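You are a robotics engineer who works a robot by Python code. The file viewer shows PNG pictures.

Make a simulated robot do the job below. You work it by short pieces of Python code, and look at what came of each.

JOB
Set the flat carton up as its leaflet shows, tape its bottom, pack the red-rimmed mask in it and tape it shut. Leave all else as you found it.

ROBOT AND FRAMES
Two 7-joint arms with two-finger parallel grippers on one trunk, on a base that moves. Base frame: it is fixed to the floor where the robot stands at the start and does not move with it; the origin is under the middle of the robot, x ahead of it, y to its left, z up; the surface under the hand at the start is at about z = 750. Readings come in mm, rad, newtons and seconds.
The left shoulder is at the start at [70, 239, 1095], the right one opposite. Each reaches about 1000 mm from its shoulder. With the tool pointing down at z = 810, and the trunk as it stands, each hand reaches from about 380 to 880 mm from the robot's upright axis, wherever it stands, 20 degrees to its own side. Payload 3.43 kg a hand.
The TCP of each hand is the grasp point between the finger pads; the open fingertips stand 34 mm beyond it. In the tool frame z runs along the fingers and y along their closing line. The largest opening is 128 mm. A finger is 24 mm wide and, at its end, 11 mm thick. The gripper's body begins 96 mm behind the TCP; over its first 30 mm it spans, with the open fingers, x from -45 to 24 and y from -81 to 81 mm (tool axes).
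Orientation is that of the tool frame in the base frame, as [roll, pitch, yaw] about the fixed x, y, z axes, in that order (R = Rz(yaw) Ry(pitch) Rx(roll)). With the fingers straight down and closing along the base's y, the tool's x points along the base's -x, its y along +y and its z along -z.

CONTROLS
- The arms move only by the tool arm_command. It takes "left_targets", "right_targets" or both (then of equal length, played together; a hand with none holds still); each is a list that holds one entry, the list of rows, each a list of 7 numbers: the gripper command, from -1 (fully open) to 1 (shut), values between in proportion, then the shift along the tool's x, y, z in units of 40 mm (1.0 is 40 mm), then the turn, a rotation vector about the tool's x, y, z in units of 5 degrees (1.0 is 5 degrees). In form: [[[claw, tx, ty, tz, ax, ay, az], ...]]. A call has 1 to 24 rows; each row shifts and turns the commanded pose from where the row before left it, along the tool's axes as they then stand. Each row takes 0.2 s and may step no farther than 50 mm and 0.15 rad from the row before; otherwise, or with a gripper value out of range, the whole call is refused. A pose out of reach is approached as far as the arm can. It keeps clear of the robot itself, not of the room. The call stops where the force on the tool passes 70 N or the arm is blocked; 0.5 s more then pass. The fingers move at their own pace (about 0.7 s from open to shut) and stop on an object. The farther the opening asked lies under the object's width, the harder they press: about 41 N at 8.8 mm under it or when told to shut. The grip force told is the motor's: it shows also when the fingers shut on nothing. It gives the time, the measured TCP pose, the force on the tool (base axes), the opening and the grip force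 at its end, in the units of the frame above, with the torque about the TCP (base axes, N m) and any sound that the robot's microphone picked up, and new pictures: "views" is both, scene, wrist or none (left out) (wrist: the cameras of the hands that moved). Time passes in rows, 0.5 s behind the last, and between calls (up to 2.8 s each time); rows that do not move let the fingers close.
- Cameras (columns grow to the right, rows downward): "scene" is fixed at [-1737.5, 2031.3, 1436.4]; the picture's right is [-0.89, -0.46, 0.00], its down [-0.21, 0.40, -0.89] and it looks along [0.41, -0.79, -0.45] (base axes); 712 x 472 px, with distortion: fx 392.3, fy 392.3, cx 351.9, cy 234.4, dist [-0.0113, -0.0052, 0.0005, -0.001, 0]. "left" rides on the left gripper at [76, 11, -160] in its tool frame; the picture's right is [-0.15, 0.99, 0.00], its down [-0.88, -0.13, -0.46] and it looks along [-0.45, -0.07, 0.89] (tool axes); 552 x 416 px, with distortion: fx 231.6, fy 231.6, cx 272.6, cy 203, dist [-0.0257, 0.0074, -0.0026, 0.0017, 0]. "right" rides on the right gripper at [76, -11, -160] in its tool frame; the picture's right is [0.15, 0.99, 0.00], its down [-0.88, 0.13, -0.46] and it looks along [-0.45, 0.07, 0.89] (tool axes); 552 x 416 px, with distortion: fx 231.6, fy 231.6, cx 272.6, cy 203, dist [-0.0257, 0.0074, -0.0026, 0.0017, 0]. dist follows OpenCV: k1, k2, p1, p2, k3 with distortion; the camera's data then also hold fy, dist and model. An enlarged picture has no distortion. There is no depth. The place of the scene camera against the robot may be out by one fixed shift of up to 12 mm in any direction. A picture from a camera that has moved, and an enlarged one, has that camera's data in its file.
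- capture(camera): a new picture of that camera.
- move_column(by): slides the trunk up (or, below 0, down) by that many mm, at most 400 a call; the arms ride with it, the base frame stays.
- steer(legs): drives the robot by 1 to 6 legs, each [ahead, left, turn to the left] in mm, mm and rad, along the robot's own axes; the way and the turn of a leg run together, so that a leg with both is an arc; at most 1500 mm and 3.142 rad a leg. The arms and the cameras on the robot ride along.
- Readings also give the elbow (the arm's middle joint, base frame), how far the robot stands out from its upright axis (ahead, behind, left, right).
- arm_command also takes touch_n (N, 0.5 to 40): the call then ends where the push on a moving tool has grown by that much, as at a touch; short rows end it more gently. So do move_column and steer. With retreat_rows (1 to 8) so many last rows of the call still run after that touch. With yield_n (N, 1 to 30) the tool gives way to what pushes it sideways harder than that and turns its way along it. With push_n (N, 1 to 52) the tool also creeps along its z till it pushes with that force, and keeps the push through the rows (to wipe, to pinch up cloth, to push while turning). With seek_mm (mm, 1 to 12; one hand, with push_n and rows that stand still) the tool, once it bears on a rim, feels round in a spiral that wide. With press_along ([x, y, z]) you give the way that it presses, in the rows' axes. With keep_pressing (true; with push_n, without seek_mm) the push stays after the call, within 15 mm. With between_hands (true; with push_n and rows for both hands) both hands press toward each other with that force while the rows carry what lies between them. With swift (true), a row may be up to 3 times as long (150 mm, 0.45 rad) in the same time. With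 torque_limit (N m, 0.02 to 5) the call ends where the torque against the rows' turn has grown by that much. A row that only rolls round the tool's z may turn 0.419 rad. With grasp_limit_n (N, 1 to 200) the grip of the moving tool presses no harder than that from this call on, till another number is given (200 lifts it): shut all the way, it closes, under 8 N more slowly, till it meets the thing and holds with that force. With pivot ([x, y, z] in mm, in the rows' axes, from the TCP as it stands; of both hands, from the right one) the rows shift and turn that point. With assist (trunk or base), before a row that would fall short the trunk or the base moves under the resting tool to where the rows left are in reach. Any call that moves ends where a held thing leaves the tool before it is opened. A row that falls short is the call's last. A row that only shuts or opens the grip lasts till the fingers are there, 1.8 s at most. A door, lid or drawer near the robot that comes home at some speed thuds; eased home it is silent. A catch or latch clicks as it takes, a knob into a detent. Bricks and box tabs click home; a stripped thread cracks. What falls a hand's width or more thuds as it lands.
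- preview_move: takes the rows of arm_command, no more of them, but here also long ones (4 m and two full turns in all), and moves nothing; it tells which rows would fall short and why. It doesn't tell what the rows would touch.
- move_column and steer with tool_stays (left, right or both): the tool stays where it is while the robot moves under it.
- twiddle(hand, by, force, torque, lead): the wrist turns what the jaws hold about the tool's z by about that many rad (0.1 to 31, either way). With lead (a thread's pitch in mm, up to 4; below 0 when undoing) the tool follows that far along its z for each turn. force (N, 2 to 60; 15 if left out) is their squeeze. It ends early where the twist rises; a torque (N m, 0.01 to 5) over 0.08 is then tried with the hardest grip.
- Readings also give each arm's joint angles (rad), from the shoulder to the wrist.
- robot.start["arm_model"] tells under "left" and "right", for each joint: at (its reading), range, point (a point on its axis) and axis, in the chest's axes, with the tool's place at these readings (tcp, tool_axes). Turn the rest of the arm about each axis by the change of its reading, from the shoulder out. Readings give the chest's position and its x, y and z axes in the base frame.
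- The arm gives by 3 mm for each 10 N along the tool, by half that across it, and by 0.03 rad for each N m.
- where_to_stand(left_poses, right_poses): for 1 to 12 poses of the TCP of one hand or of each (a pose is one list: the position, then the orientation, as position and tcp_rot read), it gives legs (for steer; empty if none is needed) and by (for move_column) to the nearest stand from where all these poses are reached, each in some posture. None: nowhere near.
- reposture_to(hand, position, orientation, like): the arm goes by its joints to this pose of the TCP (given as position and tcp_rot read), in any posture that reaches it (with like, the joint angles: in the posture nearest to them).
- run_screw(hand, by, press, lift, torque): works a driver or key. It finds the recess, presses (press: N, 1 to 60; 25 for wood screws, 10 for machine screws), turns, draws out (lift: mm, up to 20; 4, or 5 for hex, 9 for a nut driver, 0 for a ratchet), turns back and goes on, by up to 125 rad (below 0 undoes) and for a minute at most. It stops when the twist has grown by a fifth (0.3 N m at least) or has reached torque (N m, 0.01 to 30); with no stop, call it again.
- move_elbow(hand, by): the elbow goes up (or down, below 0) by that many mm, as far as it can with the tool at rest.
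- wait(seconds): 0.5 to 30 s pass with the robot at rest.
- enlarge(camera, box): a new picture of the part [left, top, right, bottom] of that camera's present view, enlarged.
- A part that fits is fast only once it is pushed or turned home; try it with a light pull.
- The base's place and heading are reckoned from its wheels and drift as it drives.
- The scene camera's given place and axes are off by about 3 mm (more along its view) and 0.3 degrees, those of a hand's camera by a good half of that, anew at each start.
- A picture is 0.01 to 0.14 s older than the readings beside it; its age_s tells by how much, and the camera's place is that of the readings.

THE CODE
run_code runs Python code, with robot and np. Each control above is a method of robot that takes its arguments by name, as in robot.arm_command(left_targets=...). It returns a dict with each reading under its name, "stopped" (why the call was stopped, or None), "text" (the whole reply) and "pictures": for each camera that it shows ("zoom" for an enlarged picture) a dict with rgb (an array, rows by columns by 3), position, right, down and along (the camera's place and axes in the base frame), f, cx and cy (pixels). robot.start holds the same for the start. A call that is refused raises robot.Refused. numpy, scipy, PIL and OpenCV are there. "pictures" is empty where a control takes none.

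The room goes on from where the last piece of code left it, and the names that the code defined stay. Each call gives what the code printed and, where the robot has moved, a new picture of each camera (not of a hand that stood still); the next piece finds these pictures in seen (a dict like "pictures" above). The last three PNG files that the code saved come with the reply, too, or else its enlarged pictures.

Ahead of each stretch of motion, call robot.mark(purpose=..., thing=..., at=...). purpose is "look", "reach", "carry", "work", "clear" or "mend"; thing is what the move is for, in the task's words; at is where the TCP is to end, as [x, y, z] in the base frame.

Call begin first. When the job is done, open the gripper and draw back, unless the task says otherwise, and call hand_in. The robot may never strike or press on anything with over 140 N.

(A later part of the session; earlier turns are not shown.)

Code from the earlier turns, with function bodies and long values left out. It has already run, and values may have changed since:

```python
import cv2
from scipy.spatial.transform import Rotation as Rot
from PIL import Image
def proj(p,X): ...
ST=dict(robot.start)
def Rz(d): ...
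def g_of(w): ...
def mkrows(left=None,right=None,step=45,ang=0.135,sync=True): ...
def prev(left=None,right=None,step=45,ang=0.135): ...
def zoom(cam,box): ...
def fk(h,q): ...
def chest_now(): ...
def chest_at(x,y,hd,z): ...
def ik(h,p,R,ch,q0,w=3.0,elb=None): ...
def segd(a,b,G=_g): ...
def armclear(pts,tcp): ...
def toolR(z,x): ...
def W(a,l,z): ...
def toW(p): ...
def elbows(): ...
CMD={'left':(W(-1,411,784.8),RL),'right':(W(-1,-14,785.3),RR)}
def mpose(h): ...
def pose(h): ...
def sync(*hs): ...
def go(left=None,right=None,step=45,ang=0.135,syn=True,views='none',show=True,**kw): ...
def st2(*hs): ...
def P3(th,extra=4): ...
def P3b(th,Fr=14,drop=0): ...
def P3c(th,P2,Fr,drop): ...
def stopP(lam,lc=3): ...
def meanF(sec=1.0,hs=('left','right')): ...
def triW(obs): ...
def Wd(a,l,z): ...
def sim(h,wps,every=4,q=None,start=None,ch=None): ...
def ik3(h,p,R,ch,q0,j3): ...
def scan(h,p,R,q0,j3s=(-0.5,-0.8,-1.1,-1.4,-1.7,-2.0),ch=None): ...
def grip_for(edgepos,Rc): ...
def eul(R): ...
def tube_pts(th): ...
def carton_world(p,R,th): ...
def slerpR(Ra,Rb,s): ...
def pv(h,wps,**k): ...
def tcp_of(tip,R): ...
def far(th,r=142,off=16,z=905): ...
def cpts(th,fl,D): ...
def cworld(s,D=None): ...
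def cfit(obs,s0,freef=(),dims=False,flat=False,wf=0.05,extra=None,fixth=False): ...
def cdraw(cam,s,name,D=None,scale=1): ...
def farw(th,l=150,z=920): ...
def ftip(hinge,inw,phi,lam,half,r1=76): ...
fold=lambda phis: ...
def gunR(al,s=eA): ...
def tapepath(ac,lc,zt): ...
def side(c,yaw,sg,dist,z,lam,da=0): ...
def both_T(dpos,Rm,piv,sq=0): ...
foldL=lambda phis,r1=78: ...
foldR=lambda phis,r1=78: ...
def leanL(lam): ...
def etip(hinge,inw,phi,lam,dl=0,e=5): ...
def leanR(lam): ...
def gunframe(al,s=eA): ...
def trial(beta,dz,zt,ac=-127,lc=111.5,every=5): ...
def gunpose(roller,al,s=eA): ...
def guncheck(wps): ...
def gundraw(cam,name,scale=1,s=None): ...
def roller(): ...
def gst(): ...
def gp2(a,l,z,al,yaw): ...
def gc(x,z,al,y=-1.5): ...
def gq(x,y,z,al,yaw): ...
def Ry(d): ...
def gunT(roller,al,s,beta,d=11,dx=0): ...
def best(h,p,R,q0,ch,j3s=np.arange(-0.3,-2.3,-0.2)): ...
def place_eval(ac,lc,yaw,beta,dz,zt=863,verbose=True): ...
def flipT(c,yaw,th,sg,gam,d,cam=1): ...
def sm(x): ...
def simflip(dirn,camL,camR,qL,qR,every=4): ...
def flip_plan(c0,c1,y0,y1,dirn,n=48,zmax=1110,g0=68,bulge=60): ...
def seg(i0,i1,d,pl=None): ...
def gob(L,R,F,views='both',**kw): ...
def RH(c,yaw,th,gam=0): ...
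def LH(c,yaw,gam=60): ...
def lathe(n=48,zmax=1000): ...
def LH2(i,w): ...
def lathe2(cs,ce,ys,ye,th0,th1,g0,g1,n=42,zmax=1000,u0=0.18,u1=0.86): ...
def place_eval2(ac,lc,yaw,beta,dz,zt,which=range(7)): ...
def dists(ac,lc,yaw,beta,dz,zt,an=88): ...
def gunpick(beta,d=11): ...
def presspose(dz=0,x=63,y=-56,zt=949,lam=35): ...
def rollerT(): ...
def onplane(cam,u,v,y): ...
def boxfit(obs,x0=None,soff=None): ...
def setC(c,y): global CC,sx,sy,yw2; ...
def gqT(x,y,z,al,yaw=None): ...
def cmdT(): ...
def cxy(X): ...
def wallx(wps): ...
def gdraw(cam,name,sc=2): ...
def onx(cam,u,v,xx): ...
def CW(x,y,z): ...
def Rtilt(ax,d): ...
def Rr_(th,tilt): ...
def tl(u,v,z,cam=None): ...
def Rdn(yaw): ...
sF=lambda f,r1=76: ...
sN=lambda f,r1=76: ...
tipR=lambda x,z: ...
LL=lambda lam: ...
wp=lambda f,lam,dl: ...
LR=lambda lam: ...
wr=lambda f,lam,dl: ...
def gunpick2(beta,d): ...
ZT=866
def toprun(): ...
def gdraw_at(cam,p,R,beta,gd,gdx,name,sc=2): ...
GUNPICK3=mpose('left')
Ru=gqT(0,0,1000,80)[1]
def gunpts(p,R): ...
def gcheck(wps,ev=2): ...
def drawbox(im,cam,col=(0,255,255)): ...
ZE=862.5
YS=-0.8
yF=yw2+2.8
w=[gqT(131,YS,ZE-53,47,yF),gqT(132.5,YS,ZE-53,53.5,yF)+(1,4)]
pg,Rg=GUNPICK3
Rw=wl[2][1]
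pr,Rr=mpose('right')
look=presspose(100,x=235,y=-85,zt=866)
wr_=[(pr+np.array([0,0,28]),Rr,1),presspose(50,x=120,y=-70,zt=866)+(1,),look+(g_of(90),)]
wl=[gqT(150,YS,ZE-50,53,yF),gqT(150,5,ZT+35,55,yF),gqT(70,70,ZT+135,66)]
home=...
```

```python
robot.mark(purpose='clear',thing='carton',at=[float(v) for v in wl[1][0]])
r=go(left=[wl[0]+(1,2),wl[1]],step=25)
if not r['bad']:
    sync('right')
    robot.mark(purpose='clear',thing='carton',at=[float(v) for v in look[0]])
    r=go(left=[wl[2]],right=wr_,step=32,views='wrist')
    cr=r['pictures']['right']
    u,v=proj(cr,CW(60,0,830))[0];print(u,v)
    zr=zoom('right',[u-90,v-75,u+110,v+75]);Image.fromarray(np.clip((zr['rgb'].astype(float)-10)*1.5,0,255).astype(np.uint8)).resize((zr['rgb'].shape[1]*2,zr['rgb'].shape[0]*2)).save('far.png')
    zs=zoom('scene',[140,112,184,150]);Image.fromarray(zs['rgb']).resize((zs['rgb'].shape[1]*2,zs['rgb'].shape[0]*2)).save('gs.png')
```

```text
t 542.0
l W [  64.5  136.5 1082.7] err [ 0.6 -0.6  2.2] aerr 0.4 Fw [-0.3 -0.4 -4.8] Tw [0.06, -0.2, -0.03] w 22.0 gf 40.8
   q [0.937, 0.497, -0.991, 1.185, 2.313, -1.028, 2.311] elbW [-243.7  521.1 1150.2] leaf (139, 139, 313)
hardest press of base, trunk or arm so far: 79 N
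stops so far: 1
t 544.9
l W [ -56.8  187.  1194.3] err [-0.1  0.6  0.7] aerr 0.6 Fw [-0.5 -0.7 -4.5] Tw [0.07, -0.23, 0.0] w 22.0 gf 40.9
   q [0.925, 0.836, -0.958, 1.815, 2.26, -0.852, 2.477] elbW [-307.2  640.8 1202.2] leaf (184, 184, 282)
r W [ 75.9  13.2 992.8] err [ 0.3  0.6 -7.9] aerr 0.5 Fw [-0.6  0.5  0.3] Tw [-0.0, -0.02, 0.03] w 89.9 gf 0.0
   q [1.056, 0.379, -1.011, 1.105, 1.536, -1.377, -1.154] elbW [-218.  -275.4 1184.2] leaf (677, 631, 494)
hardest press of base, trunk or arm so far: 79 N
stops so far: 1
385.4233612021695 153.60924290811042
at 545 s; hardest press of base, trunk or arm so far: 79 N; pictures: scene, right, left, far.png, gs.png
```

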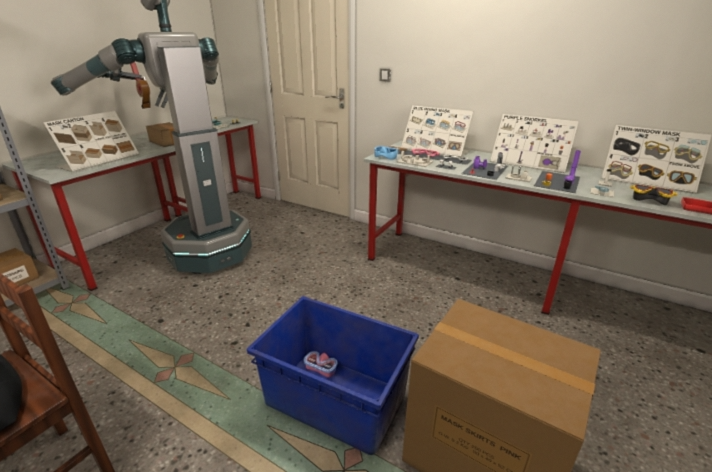

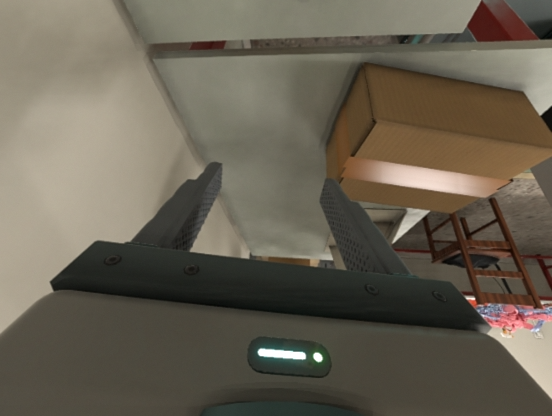

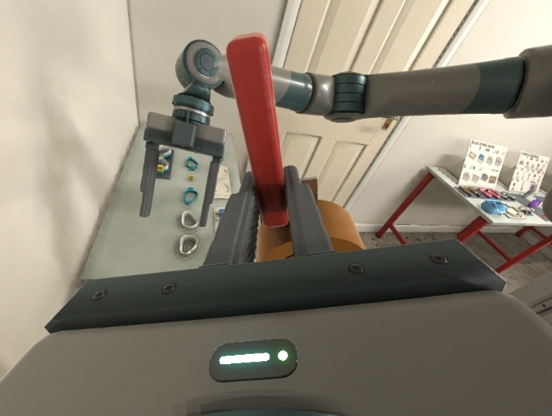

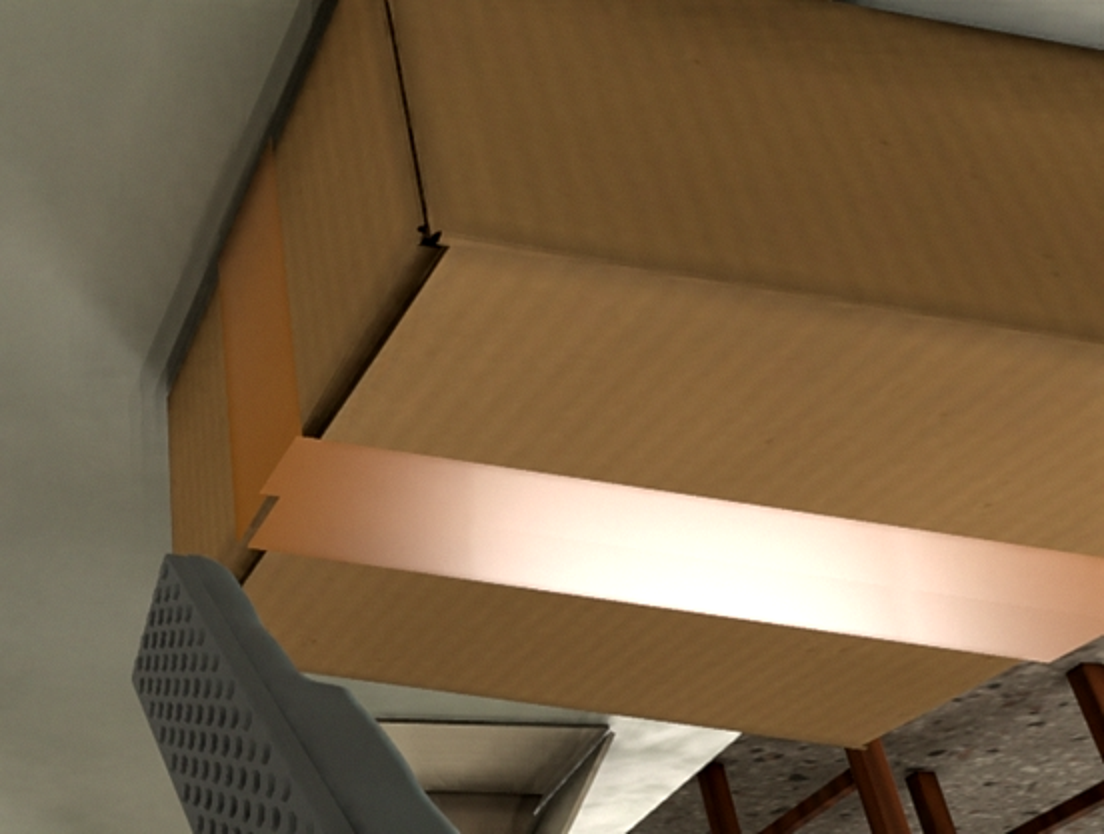

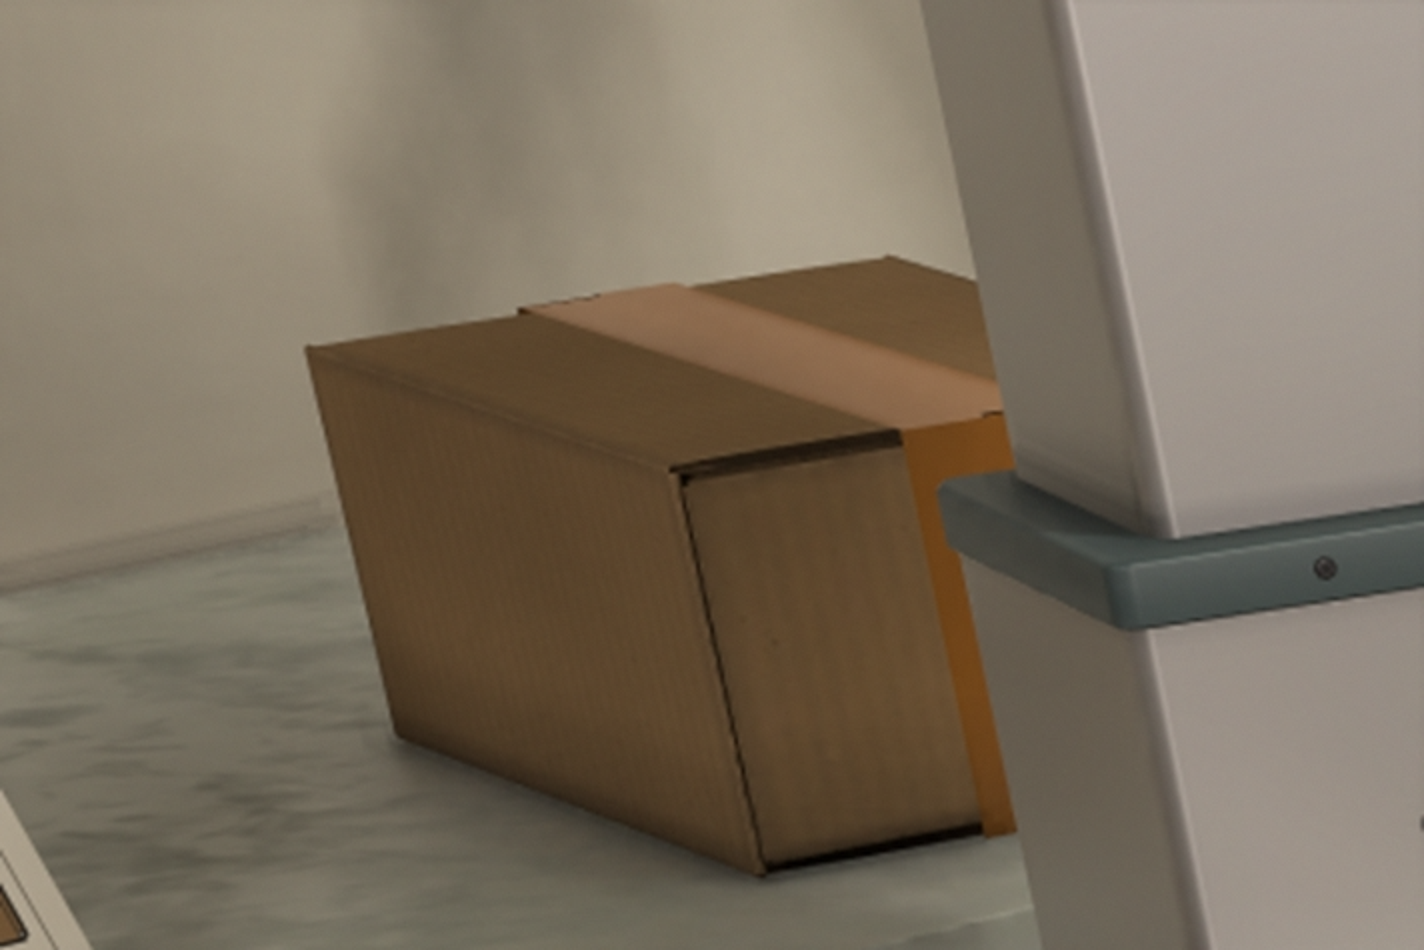

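```python
robot.mark(purpose='carry',thing='tape gun',at=[float(v) for v in pg])
r=go(left=home[:4],step=42,ang=0.12,views='wrist')
q=np.array(ST['left_joint angles'])
sim('left',[(pg+np.array([0,0,18]),Rg),(pg,Rg)],every=1)
```

```text
t 552.9
l W [-96.5 692.7 925.4] err [-0.4 -0.   3.5] aerr 0.9 Fw [ 1.3  0.  -5.1] Tw [0.29, 0.22, -0.01] w 21.9 gf 41.0
   q [0.672, 1.248, -0.935, 1.389, 1.573, -1.182, -1.147] elbW [-449.3  740.5 1255.3] leaf (262, 197, 209)
hardest press of base, trunk or arm so far: 79 N
stops so far: 1
hardest press of base, trunk or arm so far: 79 N
stops so far: 1
0 [-96.1 692.7 884.6] [0.64, 1.18, -0.95, 1.29, 1.58, -1.13, -1.21] 0.0 0.0 elbW [-434.8  731.3 1232.2] wr [-118.4  745.4 1113.6] (237, 165, 209)
1 [-96.1 692.7 847.2] [0.61, 1.13, -0.96, 1.21, 1.58, -1.09, -1.26] 0.0 0.0 elbW [-427.2  720.7 1212. ] wr [-118.4  745.4 1076.2] (217, 139, 208)
2 [-96.1 692.7 809.9] [0.59, 1.07, -0.96, 1.11, 1.57, -1.05, -1.32] 0.0 0.0 elbW [-418.3  707.2 1190.5] wr [-118.4  745.4 1038.9] (196, 113, 207)
3 [-96.1 692.7 791.9] [0.58, 1.04, -0.96, 1.06, 1.58, -1.03, -1.35] 0.0 0.0 elbW [-413.4  699.6 1179.8] wr [-118.4  745.4 1020.9] (185, 101, 207)
at 553 s; hardest press of base, trunk or arm so far: 79 N; pictures: scene, left
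```

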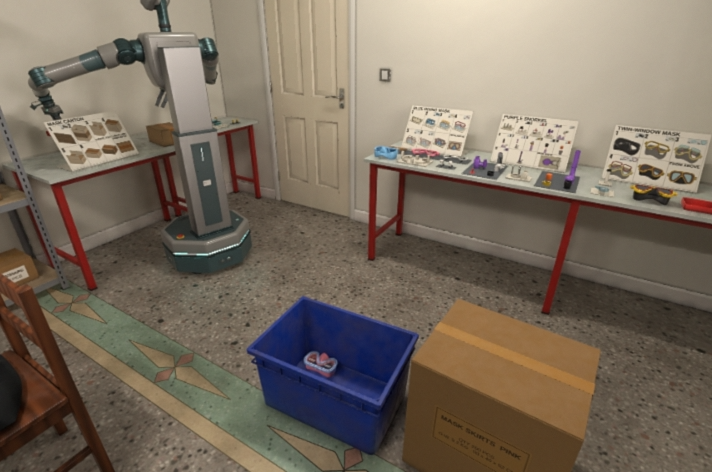

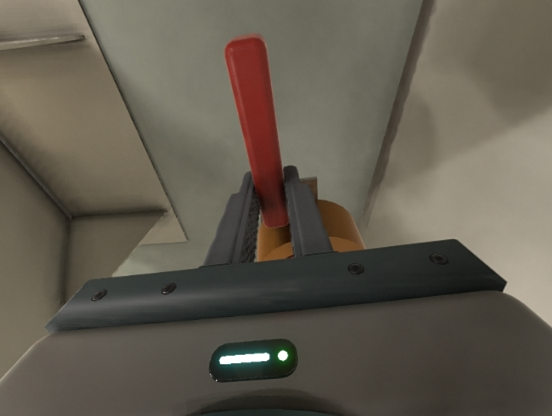

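```python
r=go(left=[(pg+np.array([0,0,18]),Rg,1,4)],step=30)
if not r['bad']:
    r=go(left=[(pg+np.array([0,0,-4]),Rg,1,6)],step=4,touch_n=3.5,views='wrist')
print(mpose('left')[0],pg)
```

```text
t 554.3
l W [-93.6 694.3 814.2] err [2.5 1.6 4.3] aerr 0.6 Fw [-0.3  0.3 -4.3] Tw [0.26, 0.18, -0.01] w 21.9 gf 40.9
   q [0.579, 1.086, -0.942, 1.14, 1.56, -1.052, -1.304] elbW [-424.2  706.8 1193.5] leaf (201, 117, 206)
hardest press of base, trunk or arm so far: 79 N
stops so far: 1
t 556.4
l W [-94.1 694.1 791.5] err [0. 0. 0.] aerr 0.0 Fw [-0.   0.1 -3. ] Tw [0.24, 0.15, -0.01] w 21.9 gf 41.1
   q [0.567, 1.049, -0.939, 1.08, 1.56, -1.033, -1.344] elbW [-420.   699.9 1181.7] leaf (188, 103, 205)
hardest press of base, trunk or arm so far: 79 N
stops so far: 1
stopped in row 6 (left hand): the force on the tool changed by as much as was asked; the commanded pose now lies on the row's line, as far along as the tool got
[1034.6  644.9  791.5] [1032.3  644.3  791.9]
at 556 s; hardest press of base, trunk or arm so far: 79 N; pictures: scene, left
```

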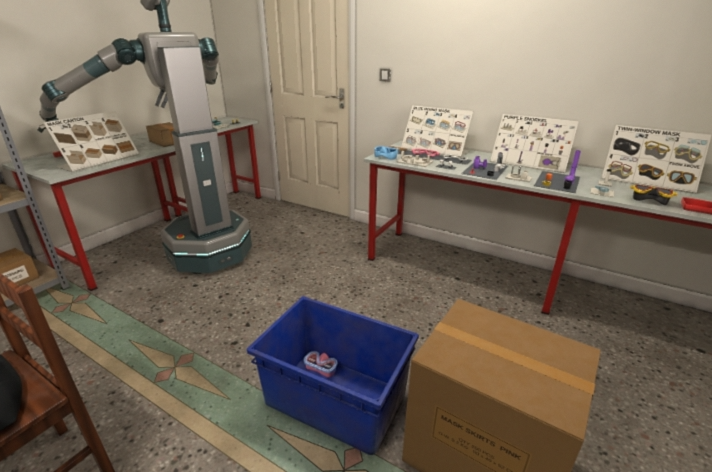

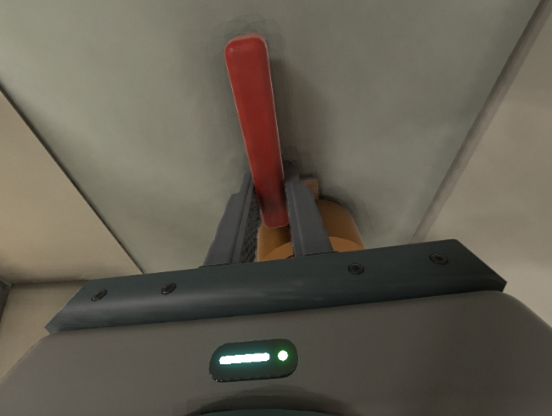

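```python
p,R=mpose('left');CMD['left']=(p,R)
up=p-R[:,2]*60;up2=p-R[:,2]*100+np.array([0,0,70])
robot.mark(purpose='clear',thing='tape gun',at=[float(v) for v in up2])
r=go(left=[(p,R,g_of(52),3),(up,R,g_of(52),3),(up2,R,g_of(80),3)],step=40,views='wrist')
cl=r['pictures']['left'];gdraw_at(cl,*gunpick2(14,12.5),14,12.5,0,'g.png')
print(r['text'][-300:])
```

```text
t 559.1
l W [-104.3  714.7  958.7] err [-0.1 -1.2  0.1] aerr 0.2 Fw [-0.8 -0.6 -0.3] Tw [0.01, 0.0, 0.0] w 79.9 gf 0.1
   q [0.642, 1.297, -0.852, 1.395, 1.609, -1.239, -1.189] elbW [-460.6  750.4 1270.2] leaf (281, 218, 208)
hardest press of base, trunk or arm so far: 79 N
stops so far: 1
n, up): [-850.0, 90.0]
robot x, y, heading: [307.8, 285.9, -0.38]
stands out: [799.0, 299.0, 751.0, 458.0]
chest position: [319.3, 290.2, 1369.6]
chest axes: [[0.9288, -0.3706, -0.004], [0.3706, 0.9288, -0.0017], [0.0043, 0.0001, 1.0]]
hardest press of base, trunk or arm so far: 79 N
stops so far: 1
at 559 s; hardest press of base, trunk or arm so far: 79 N; pictures: scene, left, g.png
```

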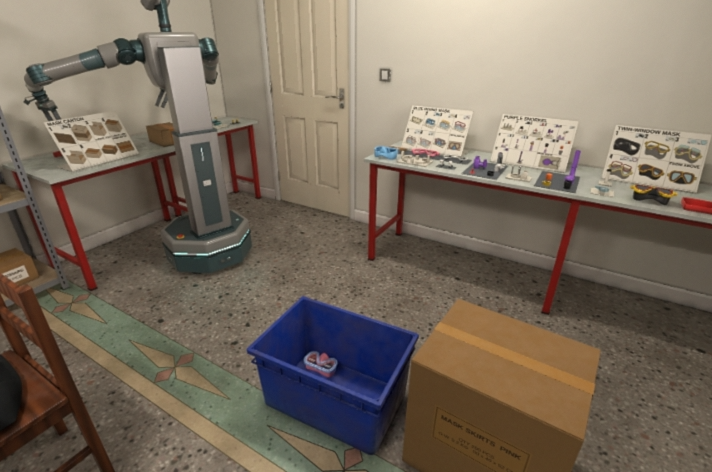

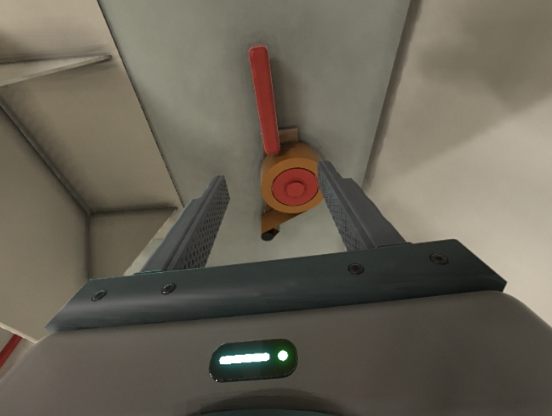

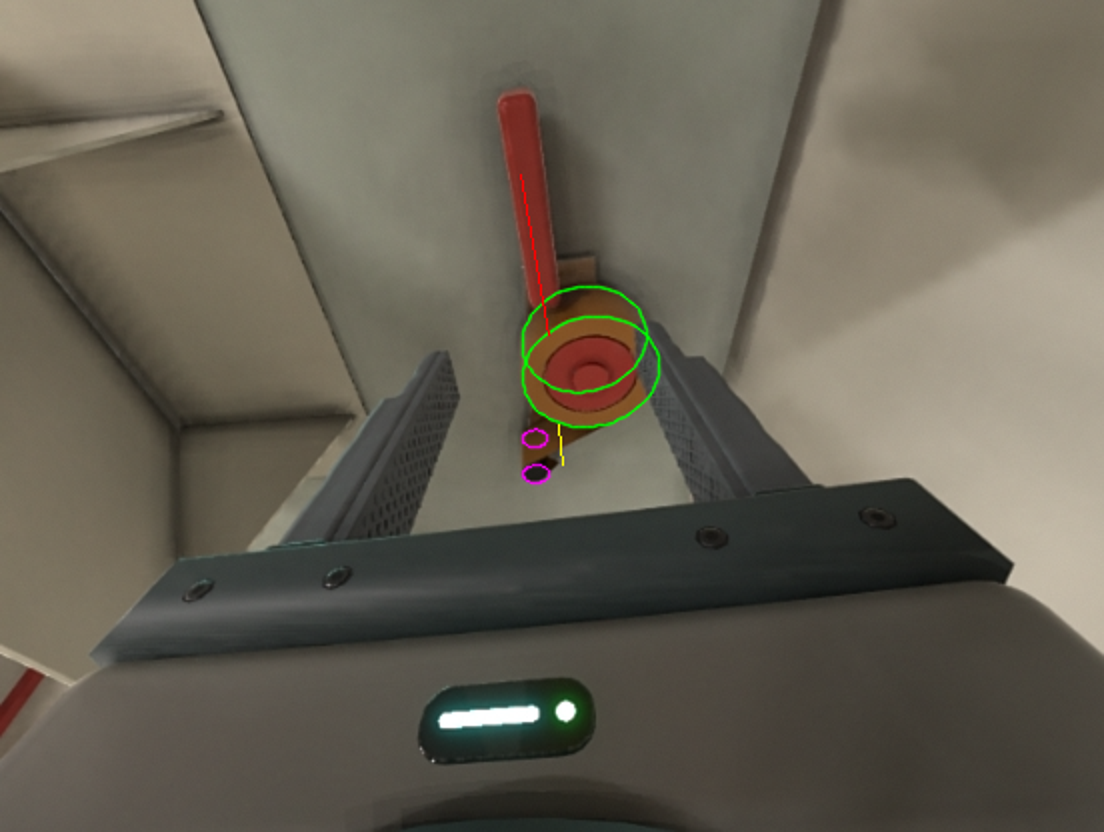

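```python
s0=robot.start['pictures']['scene']['rgb'];s1=robot.capture(camera='scene')['pictures']['scene']['rgb']
a=np.hstack([s0[60:260,0:280],s1[60:260,0:280]])
Image.fromarray(a).resize((a.shape[1]*3,a.shape[0]*3),Image.LANCZOS).save('cmp.png')
d=np.abs(cv2.GaussianBlur(s0,(3,3),0).astype(float)/s0.mean()-cv2.GaussianBlur(s1,(3,3),0).astype(float)/s1.mean()).max(2)
Image.fromarray(np.clip(d*400,0,255).astype(np.uint8)).resize((1424,944)).save('diff.png')
cr=robot.capture(camera='right')['pictures']['right'];zr=zoom('right',[310,45,552,227]);Image.fromarray(zr['rgb']).resize((zr['rgb'].shape[1]*2,zr['rgb'].shape[0]*2)).save('fin.png')
```

```text
at 559 s; hardest press of base, trunk or arm so far: 79 N; pictures: cmp.png, diff.png, fin.png
```

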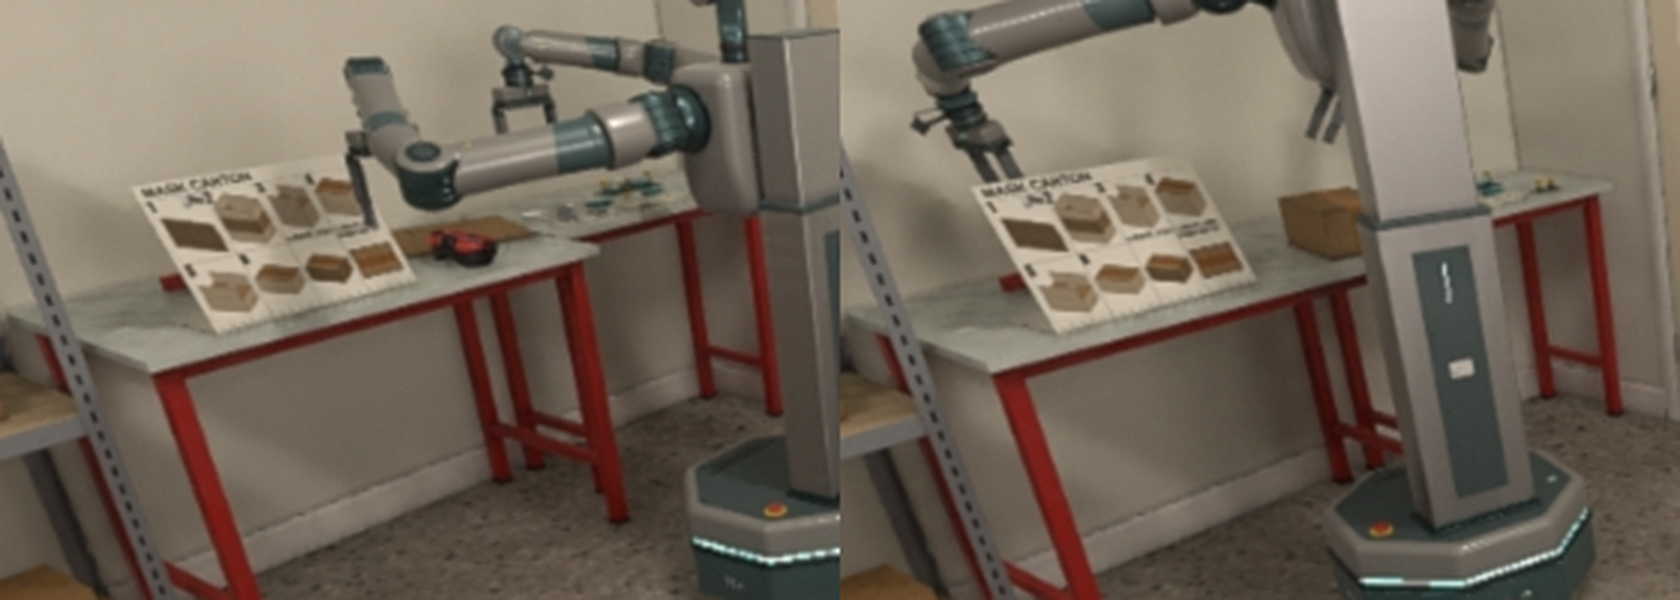

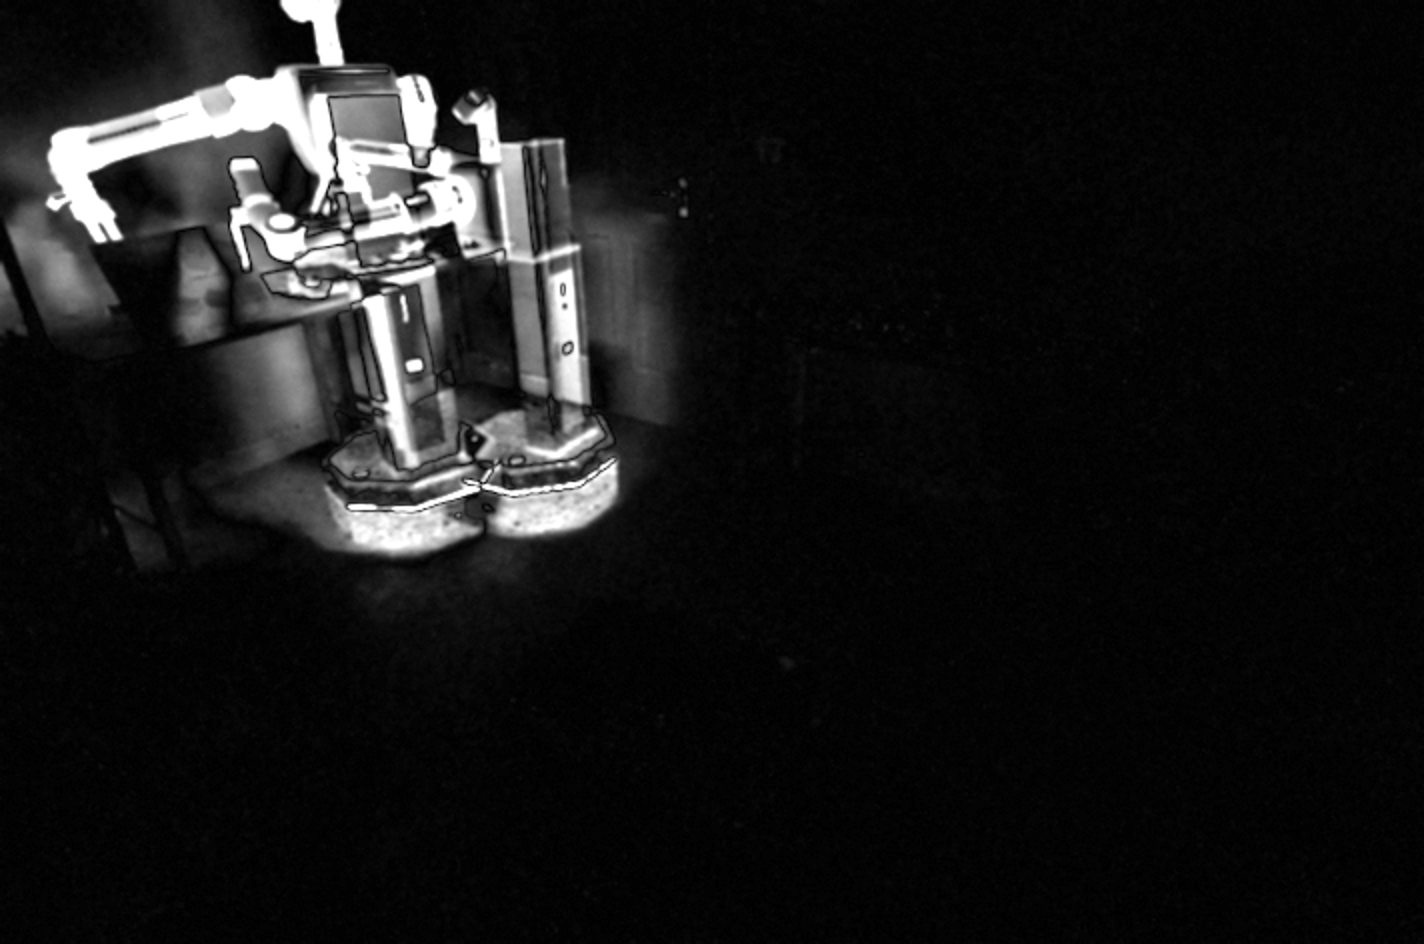

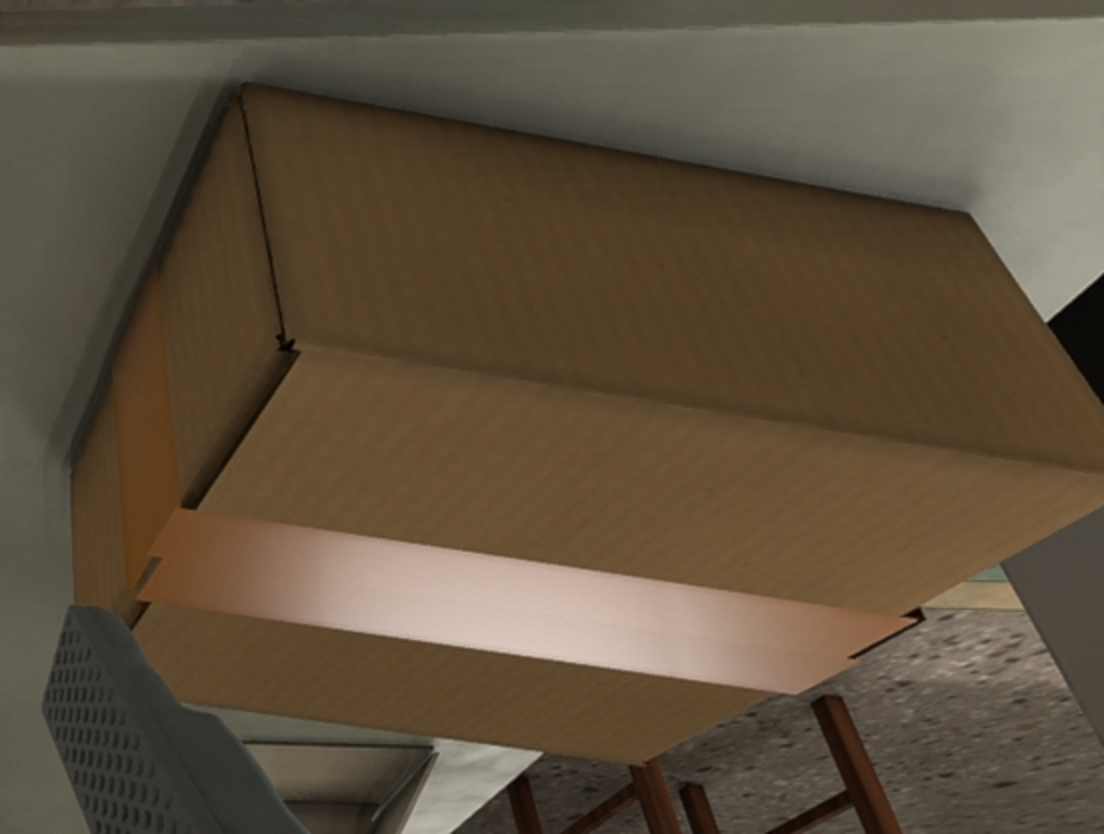

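Request:
hand_in()

```text
Handed in.
```

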